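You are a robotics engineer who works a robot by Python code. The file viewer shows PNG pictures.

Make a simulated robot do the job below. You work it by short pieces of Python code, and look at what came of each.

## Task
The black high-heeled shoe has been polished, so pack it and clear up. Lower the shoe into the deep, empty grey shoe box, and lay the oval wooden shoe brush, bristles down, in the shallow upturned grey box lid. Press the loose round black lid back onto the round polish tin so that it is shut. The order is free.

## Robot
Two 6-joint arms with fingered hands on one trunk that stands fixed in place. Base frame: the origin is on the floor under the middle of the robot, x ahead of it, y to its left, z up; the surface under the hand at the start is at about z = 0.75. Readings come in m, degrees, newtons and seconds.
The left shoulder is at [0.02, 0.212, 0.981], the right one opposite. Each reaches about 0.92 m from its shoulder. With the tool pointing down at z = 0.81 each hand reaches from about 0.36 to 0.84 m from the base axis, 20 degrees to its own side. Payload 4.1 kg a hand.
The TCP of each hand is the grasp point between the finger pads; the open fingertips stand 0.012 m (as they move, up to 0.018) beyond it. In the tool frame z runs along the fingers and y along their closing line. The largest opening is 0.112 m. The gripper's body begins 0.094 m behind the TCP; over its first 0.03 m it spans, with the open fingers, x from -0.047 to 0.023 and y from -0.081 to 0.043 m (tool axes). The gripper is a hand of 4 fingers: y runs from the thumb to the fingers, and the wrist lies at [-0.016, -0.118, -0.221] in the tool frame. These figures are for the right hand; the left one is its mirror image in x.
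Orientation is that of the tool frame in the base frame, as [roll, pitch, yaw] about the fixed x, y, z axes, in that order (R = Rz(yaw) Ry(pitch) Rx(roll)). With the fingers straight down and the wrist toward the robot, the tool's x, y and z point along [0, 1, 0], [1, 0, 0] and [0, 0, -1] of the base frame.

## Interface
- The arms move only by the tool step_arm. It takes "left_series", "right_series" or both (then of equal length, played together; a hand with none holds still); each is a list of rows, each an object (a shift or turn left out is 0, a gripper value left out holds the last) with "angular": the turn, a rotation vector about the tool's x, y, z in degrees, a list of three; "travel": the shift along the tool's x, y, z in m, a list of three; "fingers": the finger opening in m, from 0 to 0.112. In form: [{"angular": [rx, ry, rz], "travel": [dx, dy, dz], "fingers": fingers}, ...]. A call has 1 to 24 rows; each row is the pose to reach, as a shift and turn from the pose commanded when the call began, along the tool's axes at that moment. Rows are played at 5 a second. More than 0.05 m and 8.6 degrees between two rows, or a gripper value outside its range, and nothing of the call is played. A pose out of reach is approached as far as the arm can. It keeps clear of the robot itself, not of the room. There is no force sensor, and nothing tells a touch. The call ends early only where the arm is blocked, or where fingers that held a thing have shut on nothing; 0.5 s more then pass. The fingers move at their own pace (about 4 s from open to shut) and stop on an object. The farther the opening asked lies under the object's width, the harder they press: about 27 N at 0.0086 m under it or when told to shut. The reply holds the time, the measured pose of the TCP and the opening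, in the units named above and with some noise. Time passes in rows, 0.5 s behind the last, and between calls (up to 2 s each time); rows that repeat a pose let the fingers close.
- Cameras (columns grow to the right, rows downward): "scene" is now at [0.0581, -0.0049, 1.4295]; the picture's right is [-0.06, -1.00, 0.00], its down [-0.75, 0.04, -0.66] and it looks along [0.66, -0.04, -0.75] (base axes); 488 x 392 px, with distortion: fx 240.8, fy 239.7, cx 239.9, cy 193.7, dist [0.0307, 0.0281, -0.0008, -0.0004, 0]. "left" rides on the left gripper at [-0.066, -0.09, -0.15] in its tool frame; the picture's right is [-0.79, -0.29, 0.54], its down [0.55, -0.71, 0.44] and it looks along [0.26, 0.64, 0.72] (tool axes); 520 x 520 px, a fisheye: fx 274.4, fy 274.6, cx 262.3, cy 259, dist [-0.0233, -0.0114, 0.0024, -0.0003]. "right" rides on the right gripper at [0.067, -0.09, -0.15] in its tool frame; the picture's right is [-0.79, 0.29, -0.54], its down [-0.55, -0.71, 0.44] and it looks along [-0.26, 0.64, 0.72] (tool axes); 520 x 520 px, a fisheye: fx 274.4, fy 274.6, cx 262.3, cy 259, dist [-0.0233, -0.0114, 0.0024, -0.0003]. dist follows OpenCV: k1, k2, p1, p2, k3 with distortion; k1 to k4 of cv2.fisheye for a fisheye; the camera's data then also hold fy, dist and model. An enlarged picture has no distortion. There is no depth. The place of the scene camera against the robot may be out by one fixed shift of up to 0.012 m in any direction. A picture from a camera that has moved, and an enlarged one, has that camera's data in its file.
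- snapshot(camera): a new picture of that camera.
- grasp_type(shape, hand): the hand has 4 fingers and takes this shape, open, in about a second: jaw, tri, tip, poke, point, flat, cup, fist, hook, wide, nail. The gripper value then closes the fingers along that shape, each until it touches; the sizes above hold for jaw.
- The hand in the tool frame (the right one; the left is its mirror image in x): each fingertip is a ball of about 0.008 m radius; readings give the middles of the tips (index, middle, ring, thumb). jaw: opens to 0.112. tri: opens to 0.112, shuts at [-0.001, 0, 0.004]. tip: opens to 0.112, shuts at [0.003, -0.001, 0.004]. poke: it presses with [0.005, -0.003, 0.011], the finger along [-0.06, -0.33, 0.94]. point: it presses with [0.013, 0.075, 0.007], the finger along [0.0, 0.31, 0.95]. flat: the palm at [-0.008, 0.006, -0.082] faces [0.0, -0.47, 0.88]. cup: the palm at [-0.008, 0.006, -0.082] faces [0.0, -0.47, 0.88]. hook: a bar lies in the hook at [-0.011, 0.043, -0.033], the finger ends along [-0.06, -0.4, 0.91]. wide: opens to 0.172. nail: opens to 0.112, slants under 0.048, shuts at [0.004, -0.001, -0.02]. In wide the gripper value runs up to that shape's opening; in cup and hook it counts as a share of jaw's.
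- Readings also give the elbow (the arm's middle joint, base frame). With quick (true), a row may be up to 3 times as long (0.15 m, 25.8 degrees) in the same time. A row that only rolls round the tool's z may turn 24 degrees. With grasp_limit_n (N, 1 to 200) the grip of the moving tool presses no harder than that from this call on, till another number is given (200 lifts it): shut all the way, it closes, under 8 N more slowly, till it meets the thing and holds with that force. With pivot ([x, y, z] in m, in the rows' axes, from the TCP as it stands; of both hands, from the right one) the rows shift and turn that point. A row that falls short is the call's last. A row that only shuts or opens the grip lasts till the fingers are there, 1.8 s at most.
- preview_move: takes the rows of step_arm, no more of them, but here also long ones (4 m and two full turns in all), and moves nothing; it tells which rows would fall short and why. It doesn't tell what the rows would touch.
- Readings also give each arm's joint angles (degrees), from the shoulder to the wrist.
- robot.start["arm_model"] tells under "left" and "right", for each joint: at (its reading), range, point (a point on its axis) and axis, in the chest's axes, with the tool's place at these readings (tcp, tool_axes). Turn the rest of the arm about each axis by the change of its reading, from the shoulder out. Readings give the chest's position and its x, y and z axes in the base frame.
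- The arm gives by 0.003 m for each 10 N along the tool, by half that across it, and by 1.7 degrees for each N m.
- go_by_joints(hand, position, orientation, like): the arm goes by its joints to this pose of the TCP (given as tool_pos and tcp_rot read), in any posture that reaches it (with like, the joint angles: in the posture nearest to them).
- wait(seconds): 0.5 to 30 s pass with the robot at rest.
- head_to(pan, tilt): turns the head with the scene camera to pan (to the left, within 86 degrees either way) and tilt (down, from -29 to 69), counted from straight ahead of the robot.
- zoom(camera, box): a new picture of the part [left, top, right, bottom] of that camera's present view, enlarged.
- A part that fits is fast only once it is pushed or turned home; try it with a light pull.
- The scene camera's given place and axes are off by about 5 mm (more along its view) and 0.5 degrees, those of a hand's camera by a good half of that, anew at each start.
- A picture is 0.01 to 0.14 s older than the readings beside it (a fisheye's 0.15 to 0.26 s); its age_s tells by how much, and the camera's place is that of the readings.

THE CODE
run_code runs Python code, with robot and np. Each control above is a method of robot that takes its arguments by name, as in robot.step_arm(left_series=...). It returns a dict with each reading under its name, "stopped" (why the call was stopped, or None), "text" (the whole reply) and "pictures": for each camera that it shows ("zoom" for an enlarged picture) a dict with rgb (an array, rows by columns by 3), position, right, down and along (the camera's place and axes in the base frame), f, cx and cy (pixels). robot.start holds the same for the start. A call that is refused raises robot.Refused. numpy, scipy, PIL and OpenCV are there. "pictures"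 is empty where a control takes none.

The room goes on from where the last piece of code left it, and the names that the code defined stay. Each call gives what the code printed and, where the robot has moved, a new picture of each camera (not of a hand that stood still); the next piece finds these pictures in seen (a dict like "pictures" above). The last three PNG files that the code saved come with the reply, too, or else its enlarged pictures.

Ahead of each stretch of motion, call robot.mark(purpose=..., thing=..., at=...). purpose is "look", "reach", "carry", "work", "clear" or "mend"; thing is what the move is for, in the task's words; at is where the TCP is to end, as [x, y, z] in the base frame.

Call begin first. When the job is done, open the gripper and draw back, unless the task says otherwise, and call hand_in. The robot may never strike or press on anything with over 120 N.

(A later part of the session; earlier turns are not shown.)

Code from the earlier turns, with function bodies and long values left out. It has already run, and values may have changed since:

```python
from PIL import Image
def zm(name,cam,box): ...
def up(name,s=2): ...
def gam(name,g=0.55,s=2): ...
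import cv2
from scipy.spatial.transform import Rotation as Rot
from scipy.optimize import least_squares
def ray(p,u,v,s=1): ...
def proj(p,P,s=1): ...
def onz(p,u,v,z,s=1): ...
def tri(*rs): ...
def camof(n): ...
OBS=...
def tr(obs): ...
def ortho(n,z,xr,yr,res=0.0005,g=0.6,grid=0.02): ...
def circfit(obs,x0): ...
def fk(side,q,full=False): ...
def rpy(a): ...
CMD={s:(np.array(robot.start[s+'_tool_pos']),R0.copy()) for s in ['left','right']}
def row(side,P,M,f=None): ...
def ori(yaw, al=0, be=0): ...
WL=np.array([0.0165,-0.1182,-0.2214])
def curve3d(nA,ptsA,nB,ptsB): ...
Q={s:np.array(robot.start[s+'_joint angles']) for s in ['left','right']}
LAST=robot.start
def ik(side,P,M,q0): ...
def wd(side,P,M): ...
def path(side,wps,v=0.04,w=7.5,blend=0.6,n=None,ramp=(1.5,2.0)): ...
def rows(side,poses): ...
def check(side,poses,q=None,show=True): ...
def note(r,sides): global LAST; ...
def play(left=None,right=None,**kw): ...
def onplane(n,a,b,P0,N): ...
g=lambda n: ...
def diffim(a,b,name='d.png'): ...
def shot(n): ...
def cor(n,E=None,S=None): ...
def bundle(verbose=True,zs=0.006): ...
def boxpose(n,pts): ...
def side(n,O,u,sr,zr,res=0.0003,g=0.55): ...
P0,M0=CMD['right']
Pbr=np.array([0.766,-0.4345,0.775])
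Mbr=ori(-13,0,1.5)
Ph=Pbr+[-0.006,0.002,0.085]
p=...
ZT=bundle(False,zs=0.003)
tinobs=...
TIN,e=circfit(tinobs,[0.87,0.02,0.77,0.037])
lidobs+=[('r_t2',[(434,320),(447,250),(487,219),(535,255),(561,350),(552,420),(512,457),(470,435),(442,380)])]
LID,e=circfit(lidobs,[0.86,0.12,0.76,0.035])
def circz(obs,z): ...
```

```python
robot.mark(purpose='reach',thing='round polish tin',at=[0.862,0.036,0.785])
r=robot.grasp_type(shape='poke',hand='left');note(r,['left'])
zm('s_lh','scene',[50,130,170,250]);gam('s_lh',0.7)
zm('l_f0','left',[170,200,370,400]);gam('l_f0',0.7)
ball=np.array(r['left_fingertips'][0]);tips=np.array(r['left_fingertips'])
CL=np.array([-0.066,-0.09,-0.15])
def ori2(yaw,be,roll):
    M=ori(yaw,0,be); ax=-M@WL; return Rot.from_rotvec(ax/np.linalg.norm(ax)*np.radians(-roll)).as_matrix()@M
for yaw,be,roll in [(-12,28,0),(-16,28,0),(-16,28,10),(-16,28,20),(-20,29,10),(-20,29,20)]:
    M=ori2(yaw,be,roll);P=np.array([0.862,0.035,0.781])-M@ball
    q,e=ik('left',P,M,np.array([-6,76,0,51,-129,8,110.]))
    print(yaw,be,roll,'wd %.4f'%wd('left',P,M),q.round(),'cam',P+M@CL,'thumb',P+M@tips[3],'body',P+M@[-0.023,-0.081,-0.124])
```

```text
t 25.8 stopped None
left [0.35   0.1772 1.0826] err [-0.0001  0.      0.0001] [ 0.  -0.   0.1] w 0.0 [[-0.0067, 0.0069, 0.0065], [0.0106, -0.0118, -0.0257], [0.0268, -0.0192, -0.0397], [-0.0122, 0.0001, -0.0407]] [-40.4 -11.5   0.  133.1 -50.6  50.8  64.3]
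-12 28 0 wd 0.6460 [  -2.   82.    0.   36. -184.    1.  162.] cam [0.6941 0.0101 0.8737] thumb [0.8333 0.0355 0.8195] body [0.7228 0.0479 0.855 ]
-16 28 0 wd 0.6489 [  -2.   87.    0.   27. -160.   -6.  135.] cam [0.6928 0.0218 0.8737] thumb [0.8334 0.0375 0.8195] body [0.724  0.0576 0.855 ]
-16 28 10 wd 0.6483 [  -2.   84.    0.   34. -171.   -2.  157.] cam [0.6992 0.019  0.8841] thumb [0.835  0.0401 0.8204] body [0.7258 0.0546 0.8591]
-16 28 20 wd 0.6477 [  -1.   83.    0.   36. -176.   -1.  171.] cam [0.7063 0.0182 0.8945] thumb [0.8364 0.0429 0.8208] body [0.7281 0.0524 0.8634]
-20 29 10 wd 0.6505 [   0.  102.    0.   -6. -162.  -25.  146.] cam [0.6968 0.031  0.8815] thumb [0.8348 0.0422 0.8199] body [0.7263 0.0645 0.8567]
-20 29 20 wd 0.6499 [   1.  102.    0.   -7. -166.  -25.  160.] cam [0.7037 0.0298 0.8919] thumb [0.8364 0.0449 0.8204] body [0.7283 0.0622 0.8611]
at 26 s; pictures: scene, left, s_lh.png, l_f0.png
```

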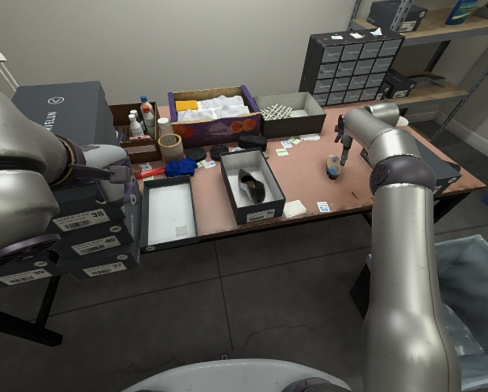

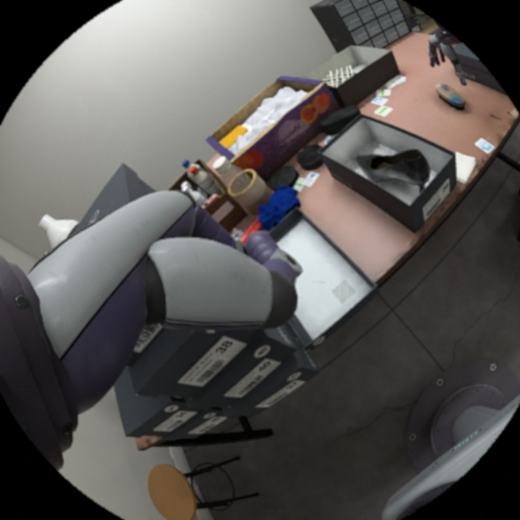

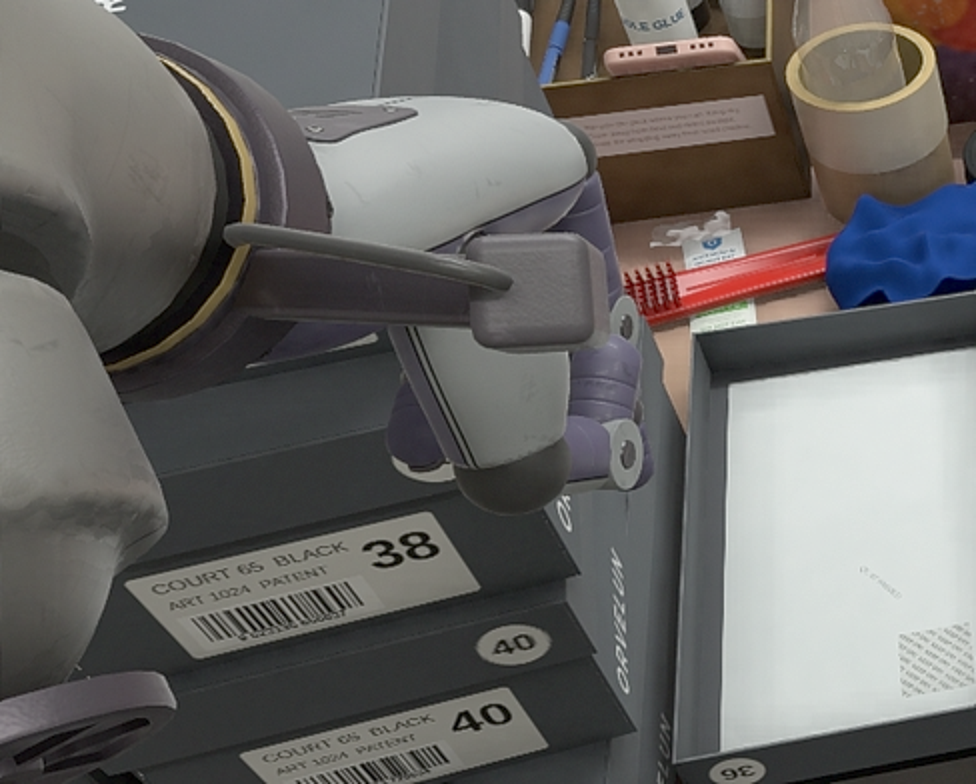

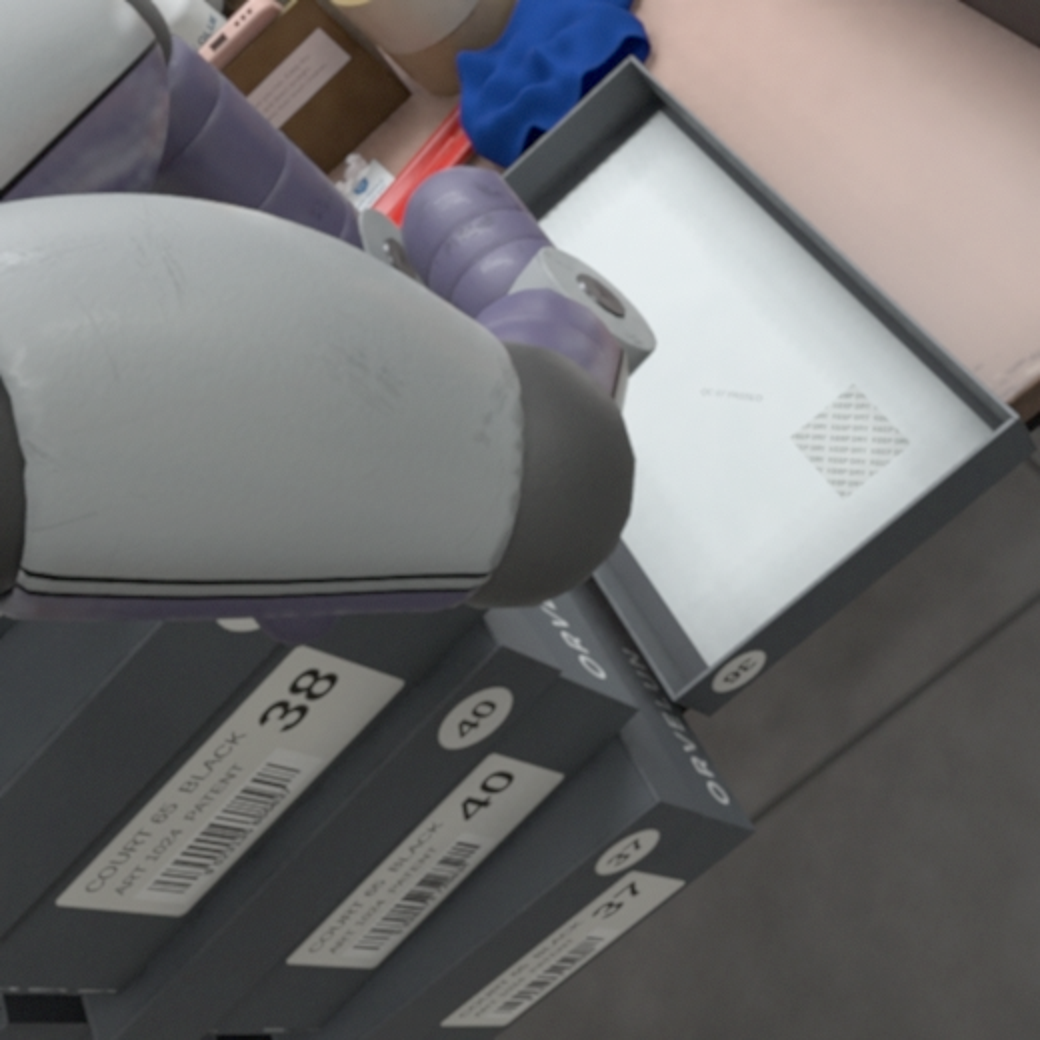

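```python
def at(B,M,*a): return (np.array(B)-M@ball,M)+a
for yaw,be,roll in [(-20,25,5),(-22,26,5),(-24,27,5),(-26,28,5)]:
    M=ori2(yaw,be,roll)
    p=path('left',[([0.62,0.11,0.95],ori(-16,0,8)),at([0.855,0.039,0.83],M),at([0.862,0.036,0.781],M)])
    q=check('left',p,show=False);P=p[-1][0]
    print(yaw,be,'wd %.4f'%wd('left',P,M),q.round(),'cam',P+M@CL,'tMCP',P+M@[-0.012,-0.048,-0.047],robot.preview_move(left_series=rows('left',p))['text'].split('\n')[0])
```

```text
-20 25 wd 0.6593 [  -1.   86.    0.   29. -147.  -10.  126.] cam [0.7003 0.031  0.8869] tMCP [0.792  0.0537 0.8071] left hand would fall short: row 14, 15, 16, 17, 18 (row 14: joint 4 at its end (1 is at the shoulder); short by 0.018 m and 2.0 degrees; another posture of the arm reaches the last pose)
-22 26 wd 0.6596 [   0.   96.    0.    5. -158.  -24.  136.] cam [0.6985 0.0373 0.8843] tMCP [0.7922 0.0563 0.8059] left hand would fall short: row 13, 14, 15, 16, 17, 18 (row 13: joint 4 at its end (1 is at the shoulder); short by 0.019 m and 2.0 degrees; another posture of the arm reaches the last pose)
-24 27 wd 0.6604 [ -7.  82.   0.  43. -61.  -5.  41.] cam [0.697  0.0437 0.8816] tMCP [0.7926 0.0589 0.8046] left hand would fall short: row 13, 14, 15, 16, 17, 18 (row 13: joint 4 at its end (1 is at the shoulder); short by 0.037 m and 4.0 degrees; another posture of the arm reaches the last pose)
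-26 28 wd 0.6616 [ -9.  91.   0.   9.  14.  22. -33.] cam [0.6958 0.0502 0.8789] tMCP [0.7931 0.0615 0.8033] left hand would fall short: row 12, 13, 14, 15, 16, 17, 18 (row 12: joint 4 at its end (1 is at the shoulder); short by 0.019 m and 2.0 degrees; another posture of the arm reaches the last pose)
at 26 s; pictures: scene
```

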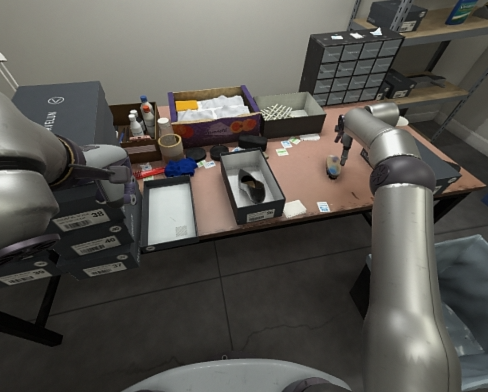

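```python
def ik(side,P,M,q0=None):
    sg=1 if side=='left' else -1; W=P+M@(WL*[sg,1,1])
    def f(x): return fk(side,[x[0],x[1],0,x[2],0,0,0],True)[2][5]-W
    s=least_squares(f,[-5,50,80.],method='lm'); q=np.array([s.x[0],s.x[1],0,s.x[2],0,0,0])
    _,M0,_,ax=fk(side,q,True); fl=M@(M0.T@ax[6])
    q[5]=np.degrees(np.arccos(np.clip(fl@ax[4]/np.linalg.norm(fl)/np.linalg.norm(ax[4]),-1,1)))
    e1=np.cross(ax[5],ax[4]); e2=np.cross(ax[4],e1); q[4]=np.degrees(np.arctan2(fl@e2,fl@e1))
    _,M1,_,ax=fk(side,q,True); q[6]=np.degrees(Rot.from_matrix(M@M1.T).as_rotvec()@ax[6])
    return q,np.linalg.norm(s.fun)
print(ik('left',*CMD['left']))
bc=np.array([onz(cor('s_box4'),a,b,0.843,2) for a,b in [(273,113),(614,60),(836,499),(424,579)]]);print(bc)
def dbox(X):
    d=[]
    for i in range(4):
        A,B=bc[i,:2],bc[(i+1)%4,:2];t=np.clip((X[:2]-A)@(B-A)/((B-A)@(B-A)),0,1)
        d.append(np.hypot(np.linalg.norm(X[:2]-A-t*(B-A)),max(0,X[2]-0.843)))
    return min(d)
SP=[('cam',CL+[-0.003,-0.008,-0.009],0.022),('tMCP',[-0.012,-0.048,-0.047],0.014),('tm',[-0.007,-0.04,-0.07],0.018),('body',[-0.008,-0.06,-0.125],0.02),('palm',[-0.01,-0.01,-0.095],0.017)]
def clr(P,M): return {k:round(float(dbox(P+M@np.array(c))-r),3) for k,c,r in SP}
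for yaw in [-4,-8,-11]:
  for be in [24,26,28]:
    M=ori2(yaw,be,5);P=at([0.865,0.041,0.781],M)[0]
    print(yaw,be,'wd %.4f'%wd('left',P,M),ik('left',P,M)[0].round(),clr(P,M))
print('lid')
for yaw in [8,4,0,-4]:
  for be in [22,25,28]:
    M=ori2(yaw,be,5);P=at([0.866,0.114,0.774],M)[0]
    print(yaw,be,'wd %.4f'%wd('left',P,M),ik('left',P,M)[0].round(),clr(P,M))
```

```text
(array([-45.7408, -10.7119,   0.    , 123.5242, -45.8167,  60.1762,
        60.2276]), np.float64(6.206335383118183e-17))
[[ 0.7826  0.0218  0.843 ]
 [ 0.8149 -0.1358  0.843 ]
 [ 0.5454 -0.1903  0.843 ]
 [ 0.5141 -0.0332  0.843 ]]
-4 24 wd 0.6550 [-15.  86.   0.  27. -71.  22.  63.] {'cam': 0.032, 'tMCP': 0.006, 'tm': 0.007, 'body': 0.025, 'palm': 0.025}
-4 26 wd 0.6502 [-15.  84.   0.  33. -86.  20.  78.] {'cam': 0.026, 'tMCP': 0.006, 'tm': 0.007, 'body': 0.023, 'palm': 0.023}
-4 28 wd 0.6458 [ -15.   83.    0.   37. -100.   20.   93.] {'cam': 0.021, 'tMCP': 0.005, 'tm': 0.006, 'body': 0.021, 'palm': 0.02}
-8 24 wd 0.6553 [-14.  86.   0.  27. -62.  18.  52.] {'cam': 0.03, 'tMCP': 0.01, 'tm': 0.012, 'body': 0.031, 'palm': 0.028}
-8 26 wd 0.6505 [-14.  84.   0.  33. -80.  16.  70.] {'cam': 0.024, 'tMCP': 0.01, 'tm': 0.012, 'body': 0.029, 'palm': 0.025}
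-8 28 wd 0.6460 [-14.  83.   0.  37. -99.  15.  89.] {'cam': 0.018, 'tMCP': 0.01, 'tm': 0.012, 'body': 0.028, 'palm': 0.023}
-11 24 wd 0.6564 [-13.  86.   0.  25. -51.  16.  39.] {'cam': 0.03, 'tMCP': 0.014, 'tm': 0.016, 'body': 0.035, 'palm': 0.03}
-11 26 wd 0.6516 [-13.  84.   0.  32. -71.  13.  59.] {'cam': 0.025, 'tMCP': 0.014, 'tm': 0.016, 'body': 0.034, 'palm': 0.028}
-11 28 wd 0.6471 [-13.  83.   0.  36. -94.  11.  83.] {'cam': 0.019, 'tMCP': 0.014, 'tm': 0.016, 'body': 0.033, 'palm': 0.025}
lid
8 22 wd 0.6527 [-13.  84.   0.  30. -78.  29.  75.] {'cam': 0.032, 'tMCP': 0.063, 'tm': 0.064, 'body': 0.064, 'palm': 0.075}
8 25 wd 0.6456 [-13.  82.   0.  37. -94.  28.  91.] {'cam': 0.025, 'tMCP': 0.062, 'tm': 0.064, 'body': 0.063, 'palm': 0.072}
8 28 wd 0.6393 [ -13.   81.    0.   42. -107.   29.  104.] {'cam': 0.017, 'tMCP': 0.062, 'tm': 0.063, 'body': 0.062, 'palm': 0.07}
4 22 wd 0.6507 [-12.  82.   0.  33. -77.  25.  72.] {'cam': 0.037, 'tMCP': 0.067, 'tm': 0.069, 'body': 0.072, 'palm': 0.078}
4 25 wd 0.6434 [-12.  80.   0.  39. -95.  24.  90.] {'cam': 0.031, 'tMCP': 0.067, 'tm': 0.069, 'body': 0.071, 'palm': 0.076}
4 28 wd 0.6370 [ -11.   80.    0.   44. -111.   25.  105.] {'cam': 0.025, 'tMCP': 0.067, 'tm': 0.068, 'body': 0.07, 'palm': 0.074}
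0 22 wd 0.6501 [-10.  82.   0.  33. -73.  21.  65.] {'cam': 0.044, 'tMCP': 0.072, 'tm': 0.074, 'body': 0.079, 'palm': 0.082}
0 25 wd 0.6426 [-10.  80.   0.  40. -95.  19.  87.] {'cam': 0.039, 'tMCP': 0.072, 'tm': 0.074, 'body': 0.078, 'palm': 0.08}
0 28 wd 0.6360 [ -10.   79.    0.   44. -114.   20.  106.] {'cam': 0.034, 'tMCP': 0.072, 'tm': 0.074, 'body': 0.078, 'palm': 0.078}
-4 22 wd 0.6507 [ -9.  81.   0.  33. -65.  17.  54.] {'cam': 0.052, 'tMCP': 0.077, 'tm': 0.079, 'body': 0.086, 'palm': 0.085}
-4 25 wd 0.6432 [ -9.  79.   0.  39. -91.  15.  80.] {'cam': 0.048, 'tMCP': 0.077, 'tm': 0.079, 'body': 0.086, 'palm': 0.084}
-4 28 wd 0.6365 [  -9.   78.    0.   44. -117.   15.  106.] {'cam': 0.044, 'tMCP': 0.077, 'tm': 0.079, 'body': 0.086, 'palm': 0.082}
at 26 s; pictures: none, as the robot has not moved
```

```python
IDX=[0,1,3,4,5,6]
def ik(side,P,M,q0,it=40):
    q=np.array(q0,float)
    for _ in range(it):
        p,m,pts,ax=fk(side,q,True)
        e=np.r_[P-p,0.25*Rot.from_matrix(M@m.T).as_rotvec()]
        J=np.array([np.r_[np.cross(ax[i],p-pts[i]),0.25*ax[i]] for i in IDX]).T
        if np.linalg.norm(e)<2e-5: break
        dq=np.degrees(J.T@np.linalg.solve(J@J.T+1e-6*np.eye(6),e)); q[IDX]+=dq*min(1,5/np.abs(dq).max())
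    ik.sv=np.linalg.svd(J)[1][-1]*np.sign(np.linalg.det(J))
    return q,np.linalg.norm(e)
print(ik('left',*CMD['left'],Q['left']),ik.sv)
seed=np.array([-10,65,0,65,-100,25,90.])
for yaw in [4,0,-4,-8,-11]:
  for be in [22,24,26,28]:
    M=ori2(yaw,be,5);P=at([0.865,0.043,0.781],M)[0];q,e=ik('left',P,M,seed)
    print(yaw,be,'wd %.4f'%wd('left',P,M),q.round(),'%.4f %.4f'%(e,ik.sv),clr(P,M))
print('lid')
for yaw in [8,4,0]:
  for be in [20,22,25]:
    M=ori2(yaw,be,5);P=at([0.866,0.114,0.774],M)[0];q,e=ik('left',P,M,seed)
    print(yaw,be,'wd %.4f'%wd('left',P,M),q.round(),'%.4f %.4f'%(e,ik.sv),clr(P,M))
```

```text
(array([-40.345 , -11.6133,   0.    , 133.1778, -50.5782,  50.7597,
        64.2463]), np.float64(8.119305882836372e-07)) -0.08175290189822232
4 22 wd 0.6628 [ -11.   84.    0.   43. -105.   24.  101.] 0.0000 -0.0202 {'cam': 0.047, 'tMCP': 0.002, 'tm': 0.001, 'body': 0.02, 'palm': 0.026}
4 24 wd 0.6579 [ -10.   83.    0.   46. -115.   25.  111.] 0.0000 -0.0263 {'cam': 0.042, 'tMCP': 0.001, 'tm': -0.0, 'body': 0.017, 'palm': 0.023}
4 26 wd 0.6534 [  -9.   82.    0.   48. -123.   26.  119.] 0.0000 -0.0319 {'cam': 0.037, 'tMCP': -0.0, 'tm': -0.001, 'body': 0.013, 'palm': 0.019}
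4 28 wd 0.6492 [  -8.   82.    0.   50. -131.   27.  125.] 0.0000 -0.0373 {'cam': 0.032, 'tMCP': -0.001, 'tm': -0.002, 'body': 0.01, 'palm': 0.016}
0 22 wd 0.6606 [  -9.   83.    0.   45. -109.   20.  102.] 0.0000 -0.0198 {'cam': 0.041, 'tMCP': 0.004, 'tm': 0.005, 'body': 0.024, 'palm': 0.027}
0 24 wd 0.6556 [  -8.   82.    0.   47. -120.   20.  113.] 0.0000 -0.0254 {'cam': 0.036, 'tMCP': 0.004, 'tm': 0.004, 'body': 0.021, 'palm': 0.024}
0 26 wd 0.6509 [  -7.   81.    0.   49. -130.   21.  122.] 0.0000 -0.0308 {'cam': 0.03, 'tMCP': 0.003, 'tm': 0.004, 'body': 0.018, 'palm': 0.021}
0 28 wd 0.6466 [  -6.   81.    0.   50. -137.   23.  129.] 0.0000 -0.0362 {'cam': 0.025, 'tMCP': 0.003, 'tm': 0.003, 'body': 0.016, 'palm': 0.018}
-4 22 wd 0.6597 [  -8.   82.    0.   45. -111.   16.  102.] 0.0000 -0.0175 {'cam': 0.037, 'tMCP': 0.008, 'tm': 0.01, 'body': 0.029, 'palm': 0.029}
-4 24 wd 0.6546 [  -6.   81.    0.   47. -125.   16.  115.] 0.0000 -0.0228 {'cam': 0.032, 'tMCP': 0.008, 'tm': 0.009, 'body': 0.026, 'palm': 0.027}
-4 26 wd 0.6498 [  -5.   81.    0.   48. -136.   16.  125.] 0.0000 -0.0278 {'cam': 0.026, 'tMCP': 0.007, 'tm': 0.009, 'body': 0.024, 'palm': 0.024}
-4 28 wd 0.6454 [  -5.   81.    0.   49. -145.   18.  133.] 0.0000 -0.0330 {'cam': 0.02, 'tMCP': 0.007, 'tm': 0.008, 'body': 0.023, 'palm': 0.021}
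-8 22 wd 0.6601 [  -7.   82.    0.   45. -112.   11.  100.] 0.0000 -0.0139 {'cam': 0.035, 'tMCP': 0.012, 'tm': 0.014, 'body': 0.034, 'palm': 0.032}
-8 24 wd 0.6549 [  -5.   81.    0.   46. -130.   11.  116.] 0.0000 -0.0186 {'cam': 0.03, 'tMCP': 0.012, 'tm': 0.014, 'body': 0.032, 'palm': 0.029}
-8 26 wd 0.6501 [  -4.   81.    0.   46. -143.   11.  129.] 0.0000 -0.0227 {'cam': 0.024, 'tMCP': 0.012, 'tm': 0.014, 'body': 0.031, 'palm': 0.027}
-8 28 wd 0.6457 [  -3.   81.    0.   46. -154.   12.  140.] 0.0000 -0.0266 {'cam': 0.018, 'tMCP': 0.012, 'tm': 0.014, 'body': 0.03, 'palm': 0.024}
-11 22 wd 0.6612 [  -6.   82.    0.   44. -111.    8.   96.] 0.0000 -0.0105 {'cam': 0.035, 'tMCP': 0.016, 'tm': 0.018, 'body': 0.038, 'palm': 0.034}
-11 24 wd 0.6561 [  -4.   82.    0.   44. -133.    6.  117.] 0.0000 -0.0145 {'cam': 0.03, 'tMCP': 0.016, 'tm': 0.018, 'body': 0.037, 'palm': 0.031}
-11 26 wd 0.6513 [  -2.   82.    0.   42. -151.    6.  135.] 0.0000 -0.0164 {'cam': 0.025, 'tMCP': 0.016, 'tm': 0.018, 'body': 0.036, 'palm': 0.029}
-11 28 wd 0.6468 [  -2.   82.    0.   41. -167.    5.  150.] 0.0000 -0.0156 {'cam': 0.02, 'tMCP': 0.015, 'tm': 0.018, 'body': 0.035, 'palm': 0.027}
lid
8 20 wd 0.6579 [  -6.   80.    0.   48. -106.   24.  102.] 0.0000 -0.0234 {'cam': 0.037, 'tMCP': 0.063, 'tm': 0.065, 'body': 0.066, 'palm': 0.077}
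8 22 wd 0.6527 [  -5.   79.    0.   50. -116.   24.  112.] 0.0000 -0.0288 {'cam': 0.032, 'tMCP': 0.063, 'tm': 0.064, 'body': 0.064, 'palm': 0.075}
8 25 wd 0.6456 [  -4.   79.    0.   53. -128.   26.  123.] 0.0000 -0.0368 {'cam': 0.025, 'tMCP': 0.062, 'tm': 0.064, 'body': 0.063, 'palm': 0.072}
4 20 wd 0.6560 [  -4.   79.    0.   49. -109.   20.  103.] 0.0000 -0.0218 {'cam': 0.042, 'tMCP': 0.067, 'tm': 0.07, 'body': 0.073, 'palm': 0.08}
4 22 wd 0.6507 [  -3.   79.    0.   51. -120.   20.  113.] 0.0000 -0.0270 {'cam': 0.037, 'tMCP': 0.067, 'tm': 0.069, 'body': 0.072, 'palm': 0.078}
4 25 wd 0.6434 [  -2.   78.    0.   53. -134.   21.  126.] 0.0000 -0.0348 {'cam': 0.031, 'tMCP': 0.067, 'tm': 0.069, 'body': 0.071, 'palm': 0.076}
0 20 wd 0.6554 [  -3.   79.    0.   49. -112.   15.  102.] 0.0000 -0.0188 {'cam': 0.048, 'tMCP': 0.072, 'tm': 0.074, 'body': 0.08, 'palm': 0.083}
0 22 wd 0.6501 [  -2.   78.    0.   51. -125.   15.  114.] 0.0000 -0.0237 {'cam': 0.044, 'tMCP': 0.072, 'tm': 0.074, 'body': 0.079, 'palm': 0.082}
0 25 wd 0.6426 [  -0.   78.    0.   52. -141.   17.  129.] 0.0000 -0.0310 {'cam': 0.039, 'tMCP': 0.072, 'tm': 0.074, 'body': 0.078, 'palm': 0.08}
at 26 s; pictures: none, as the robot has not moved
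```

```python
Mt=ori2(-8,24.5,5)
p=path('left',[([0.62,0.115,0.955],ori(-5,0,10)),at([0.845,0.050,0.850],Mt),at([0.864,0.042,0.803],Mt,None,0.02)])
q=check('left',p,show=False);print(len(p),q.round(),min(min(clr(P,M).values()) for P,M,f in p))
r=play(left=p)
zm('s_t3','scene',[170,110,270,210]);gam('s_t3',0.6)
zm('l_t3','left',[215,150,395,330]);gam('l_t3',0.6)
```

```text
19 [  -6.   79.    0.   48. -129.   11.  116.] 0.011
t 29.8 stopped stopped in row 18 (left hand): the arm was blocked; the commanded pose is now the measured one
left [0.839  0.0567 0.8461] err [-0.0167  0.0071  0.0404] [ 0.04 -0.14 -0.34] w 0.0 [[-0.0052, -0.0003, 0.0023], [0.0109, -0.0148, -0.0343], [0.0274, -0.0207, -0.0444], [-0.0065, -0.0029, -0.0445]] [  -5.9   70.3    0.    58.3 -136.1   12.4  123. ]
time_s: 29.8
left_tool_pos: [0.839, 0.0567, 0.8461]
left_tcp_rot: [155.8, 3.9, 84.7]
left_gripper_width: 0.0
left_shape: poke
left_fingertips: [[-0.0052, -0.0003, 0.0023], [0.0109, -0.0148, -0.0343], [0.0274, -0.0207, -0.0444], [-0.0065, -0.0029, -0.0445]]
left_joint angles: [-5.9, 70.3, 0.0, 58.3, -136.1, 12.4, 123.0]
left_elbow: [0.3803, 0.2087, 1.0784]
right_tool_pos: [0.7589, -0.4326, 0.8599]
right_tcp_rot: [177.1, 0.1, 77.2]
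right_gripper_width: 0.1073
right_shape: jaw
right_fingertips: [[0.0128, 0.0629, 0.0038], [-0.0111, 0.0628, 0.0032], [-0.0337, 0.0632, 0.0004], [-0.0003, -0.0636, 0.0022]]
right_joint angles: [10.0, 59.2, 0.0, 44.1, -29.6, 34.8, 13.6]
right_elbow: [0.3546, -0.3207, 1.1111]
left joints allow a turn about the tool's z of: [10.0, -40.0]
chest position: [0.0007, -0.0012, 0.9799]
chest axes: [[1.0, 0.0, 0.0], [0.0, 1.0, 0.0], [0.0, 0.0, 1.0]]
head pan, tilt: [-3.2, 48.9]
stopped in row 18 (left hand): the arm was blocked; the commanded pose is now the measured one
at 30 s; pictures: scene, left, s_t3.png, l_t3.png
```

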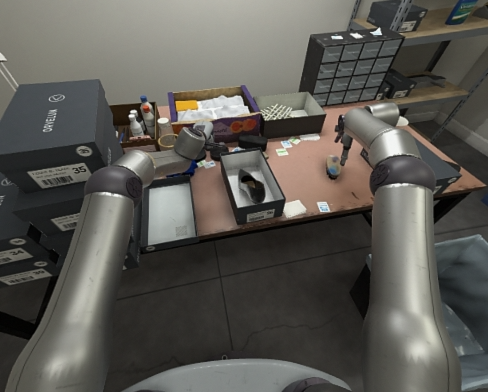

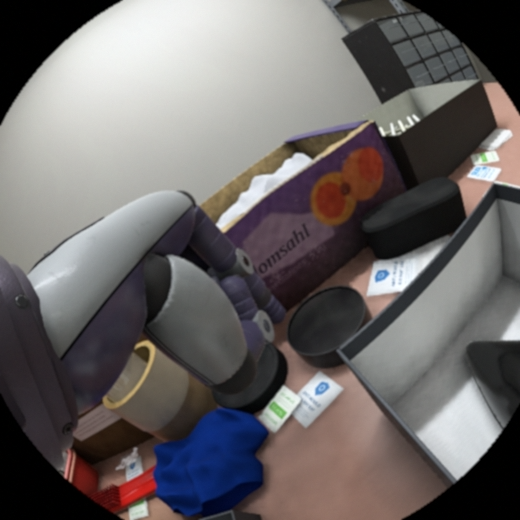

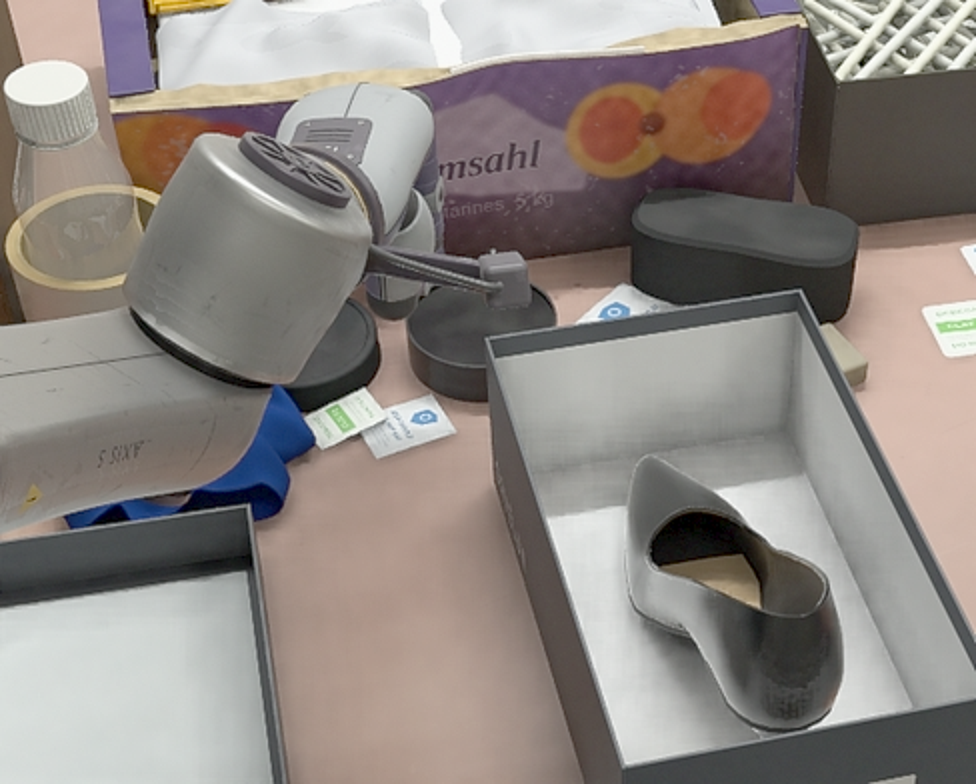

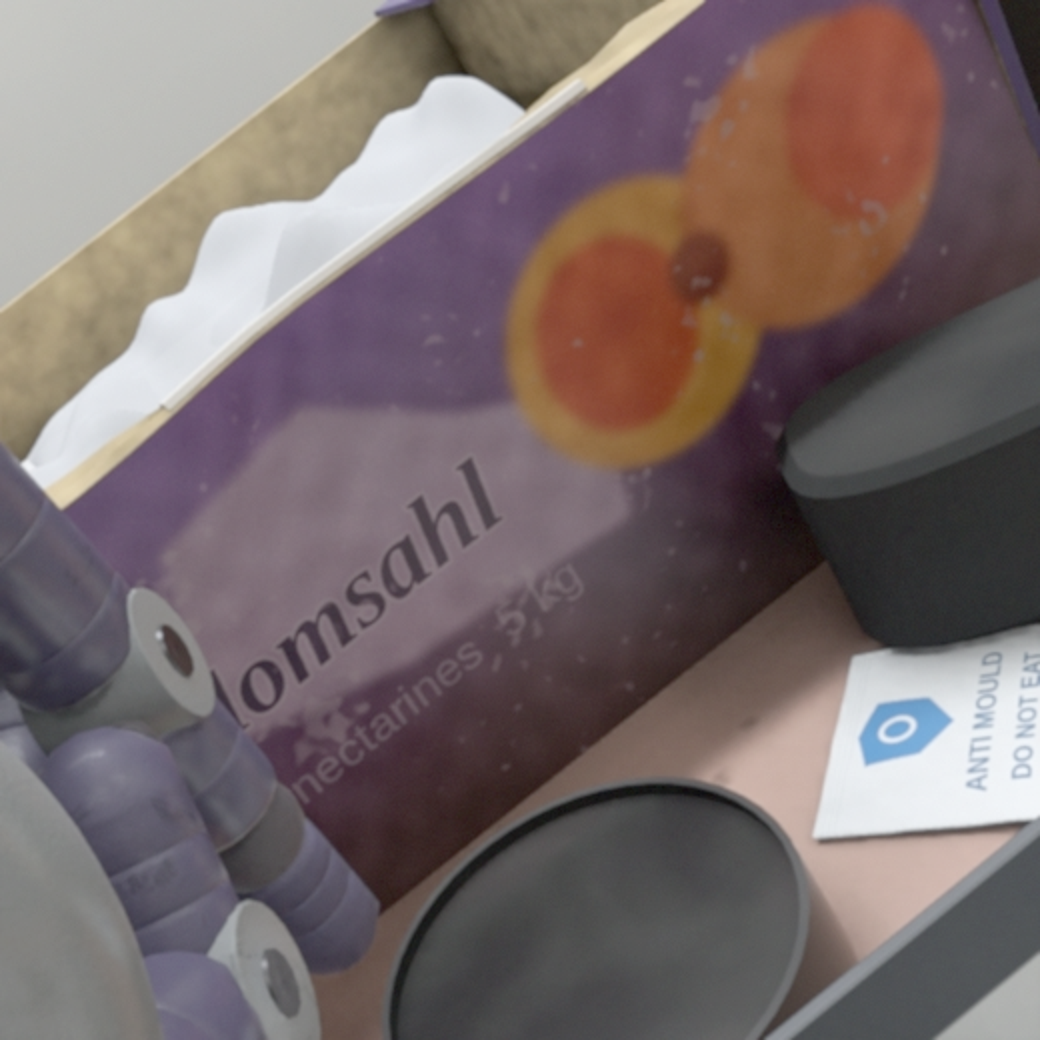

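```python
P,M=fk('left',Q['left']);print(P,LAST['left_tool_pos'])
CMD['left']=((P+np.array(LAST['left_tool_pos']))/2,Rot.from_matrix([M,rpy(LAST['left_tcp_rot'])]).mean().as_matrix())
q=np.array(robot.start['left_joint angles'])
for P,M,f in p:
    q,e=ik('left',P,M,q);pts=fk('left',q,True)[2];print(P.round(3),q.round(),pts[3].round(3),pts[4].round(3),pts[5].round(3))
zm('s_stack2','scene',[40,70,160,200]);diffim('s_stack','s_stack2')
zm('s_left2','scene',[0,70,230,290]);gam('s_left2',0.6);diffim('s_left','s_left2','d2.png')
```

```text
[0.8395 0.0568 0.8467] [0.839, 0.0567, 0.8461]
[0.362 0.175 1.077] [-39. -10.   0. 133. -52.  48.  65.] [-0.002  0.357  1.325] [0.072 0.294 1.328] [0.242 0.192 1.298]
[0.393 0.167 1.062] [-34.  -5.   0. 133. -58.  42.  68.] [0.021 0.34  1.332] [0.098 0.282 1.326] [0.269 0.186 1.28 ]
[0.425 0.16  1.047] [-30.  -1.   0. 133. -65.  36.  72.] [0.049 0.325 1.336] [0.128 0.271 1.321] [0.297 0.18  1.262]
[0.459 0.152 1.031] [-25.   5.   0. 131. -74.  31.  78.] [0.08  0.311 1.336] [0.16  0.262 1.313] [0.326 0.174 1.243]
[0.493 0.144 1.015] [-22.  10.   0. 129. -83.  27.  84.] [0.113 0.301 1.332] [0.193 0.256 1.302] [0.356 0.167 1.224]
[0.526 0.137 0.999] [-18.  15.   0. 126. -92.  25.  91.] [0.145 0.293 1.324] [0.225 0.251 1.289] [0.385 0.162 1.206]
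[0.56  0.129 0.983] [ -16.   20.    0.  122. -101.   23.   97.] [0.178 0.286 1.312] [0.258 0.247 1.274] [0.414 0.156 1.187]
[0.594 0.121 0.967] [ -14.   26.    0.  117. -108.   21.  102.] [0.209 0.279 1.297] [0.29  0.243 1.257] [0.444 0.15  1.167]
[0.627 0.113 0.952] [ -12.   31.    0.  112. -115.   20.  107.] [0.239 0.272 1.278] [0.32  0.239 1.238] [0.472 0.143 1.147]
[0.66  0.104 0.936] [ -10.   36.    0.  106. -122.   20.  113.] [0.266 0.266 1.257] [0.348 0.235 1.217] [0.499 0.137 1.126]
[0.694 0.096 0.92 ] [  -9.   42.    0.   99. -129.   19.  118.] [0.292 0.259 1.233] [0.376 0.23  1.193] [0.525 0.131 1.104]
[0.727 0.087 0.904] [  -8.   47.    0.   92. -134.   18.  122.] [0.316 0.251 1.206] [0.401 0.224 1.168] [0.552 0.124 1.081]
[0.761 0.078 0.888] [  -7.   53.    0.   84. -137.   17.  125.] [0.338 0.241 1.175] [0.425 0.217 1.14 ] [0.579 0.117 1.058]
[0.793 0.069 0.873] [  -6.   60.    0.   75. -138.   16.  126.] [0.357 0.23  1.141] [0.446 0.207 1.11 ] [0.606 0.111 1.035]
[0.824 0.061 0.857] [  -6.   66.    0.   65. -137.   14.  125.] [0.373 0.216 1.104] [0.464 0.196 1.078] [0.631 0.104 1.013]
[0.841 0.056 0.84 ] [  -6.   71.    0.   57. -135.   12.  122.] [0.382 0.206 1.074] [0.474 0.187 1.051] [0.646 0.1   0.993]
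[0.849 0.053 0.823] [  -6.   75.    0.   53. -133.   12.  120.] [0.387 0.199 1.052] [0.48  0.181 1.031] [0.653 0.097 0.976]
[0.854 0.05  0.81 ] [  -6.   78.    0.   50. -131.   11.  117.] [0.389 0.193 1.036] [0.483 0.176 1.015] [0.659 0.094 0.963]
[0.856 0.05  0.806] [  -6.   79.    0.   48. -129.   11.  116.] [0.39  0.191 1.03 ] [0.483 0.174 1.01 ] [0.661 0.094 0.958]
at 30 s; pictures: d.png, s_left2.png, d2.png
```

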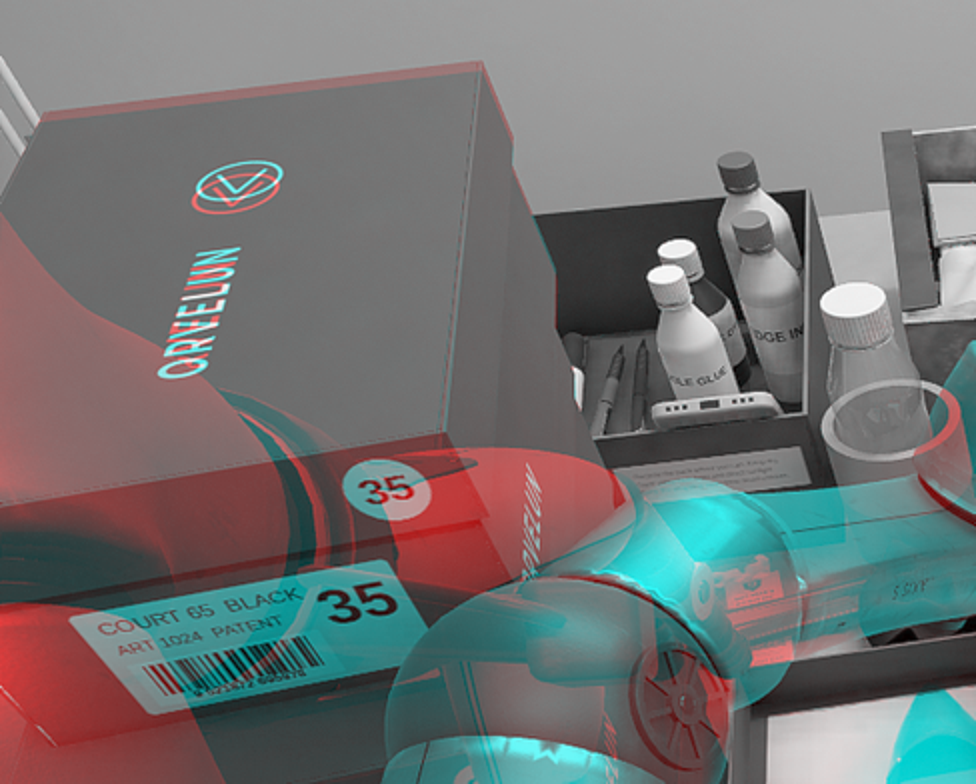

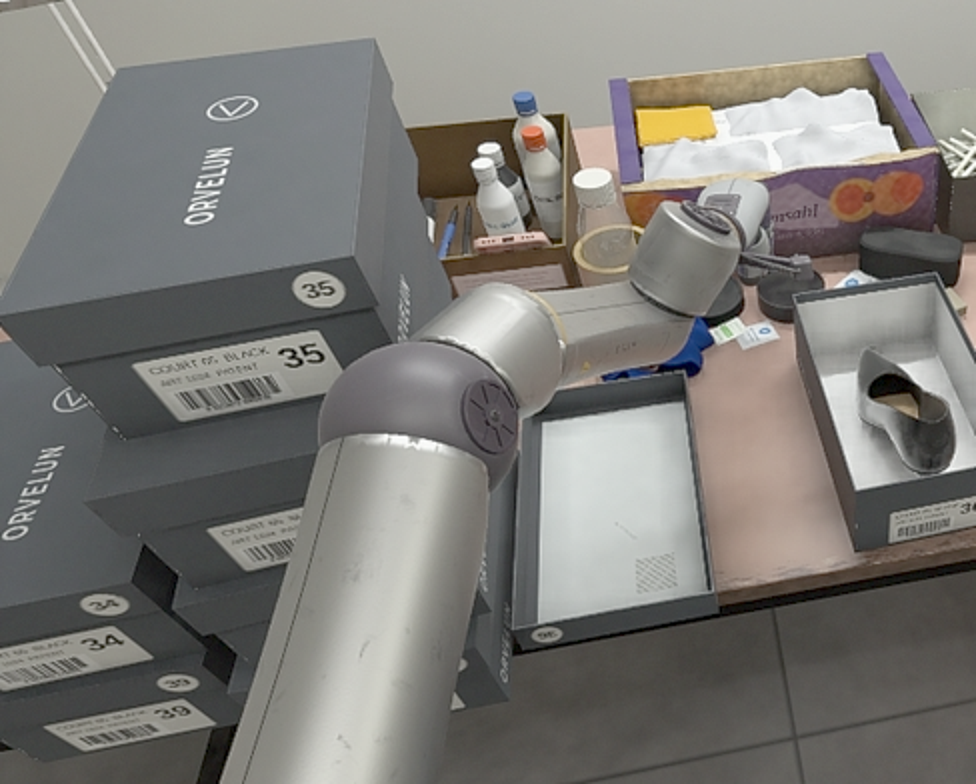

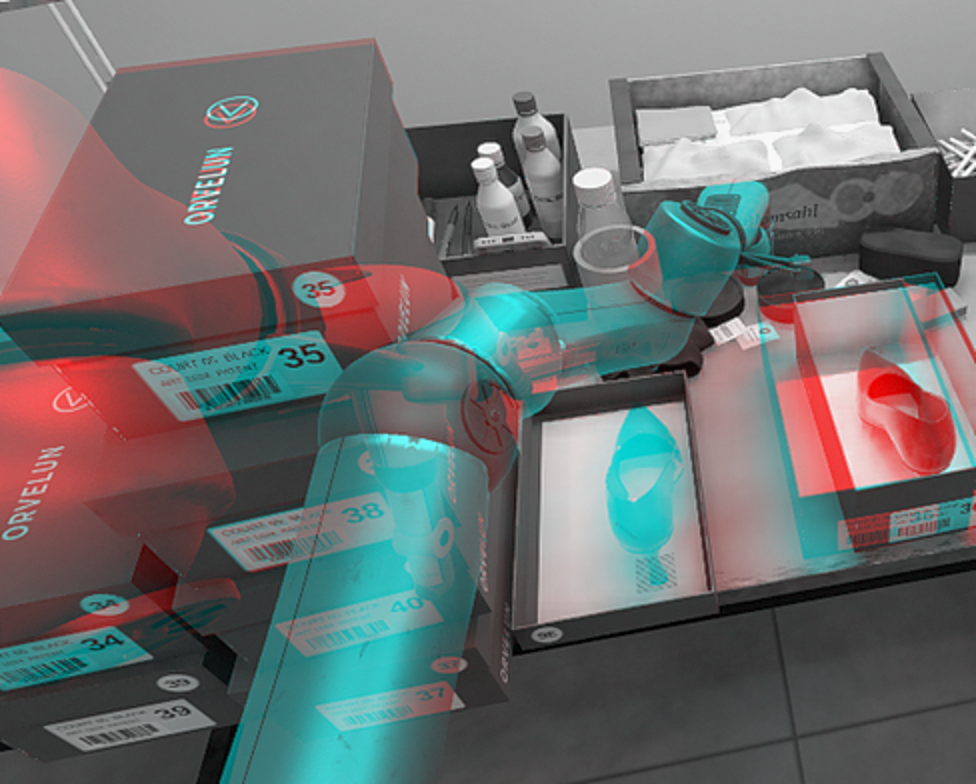

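```python
c=cor('s_left2')
zt4=tr([('s_left',374,44),('l_stack',401,80)])[0][2];print(zt4); h=(zt4-ZT)/4
print('top box',[onz(c,a,b,zt4,2) for a,b in [(356,258),(374,39),(0,318),(374,44)]])
print('3rd top',[onz(c,a,b,zt4-h,2) for a,b in [(84,499),(315,455)]])
print('3rd bottom',[onz(c,a,b,zt4-2*h,2) for a,b in [(196,589),(285,567)]],[onz(cor('l_f0'),a,b,zt4-2*h,2) for a,b in [(487,607)]],[onz(cor('l_lid'),a,b,zt4-2*h,2) for a,b in [(270,763)]],onz(cor('s_left'),440,528,zt4-2*h,2))
print('2nd top',[onz(cor('l_f0'),a,b,zt4-2*h,2) for a,b in [(500,643)]],'2nd bottom',onz(cor('l_f0'),636,712,zt4-3*h,2))
P,M,pts,ax=fk('left',Q['left'],True)
zm('s_el','scene',[70,120,220,240]);gam('s_el',0.6)
im=np.array(Image.open('s_el.png'));c=cor('s_el')
for i in [3,4,5,6]:
    for t in np.arange(-0.08,0.081,0.02):
        u_,v_=proj(c,pts[i]+ax[i]*t,2)[0];cv2.circle(im,(int(u_),int(v_)),5 if abs(t)<1e-6 else 2,[(255,0,0),(0,255,0),(0,0,255),(255,255,0)][i-3],-1)
    print(i,pts[i],ax[i])
Image.fromarray(im).save('s_el.png')
zm('l_back','left',[0,380,200,520]);gam('l_back',0.6)
```

```text
1.1403
top box [array([0.4543, 0.244 , 1.1403]), array([0.7276, 0.3205, 1.1403]), array([0.4108, 0.4044, 1.1403]), array([0.7191, 0.3178, 1.1403])]
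3rd top [array([0.3716, 0.406 , 1.0424]), array([0.3987, 0.2902, 1.0424])]
3rd bottom [array([0.3736, 0.4004, 0.9445]), array([0.388 , 0.3501, 0.9445])] [array([0.416 , 0.245 , 0.9445])] [array([0.416 , 0.2425, 0.9445])] [0.4152 0.2572 0.9445]
2nd top [array([0.4044, 0.2447, 0.9445])] 2nd bottom [0.4062 0.2507 0.8466]
3 [0.3807 0.2083 1.0795] [ 0.1028  0.9344 -0.341 ]
4 [0.4731 0.1897 1.0568] [-0.7774  0.2894  0.5586]
5 [0.6439 0.1014 0.9984] [ 0.3563 -0.5292  0.7701]
6 [0.7048 0.0936 0.9648] [-0.8706  0.1113  0.4793]
at 30 s; pictures: s_el.png, l_back.png
```

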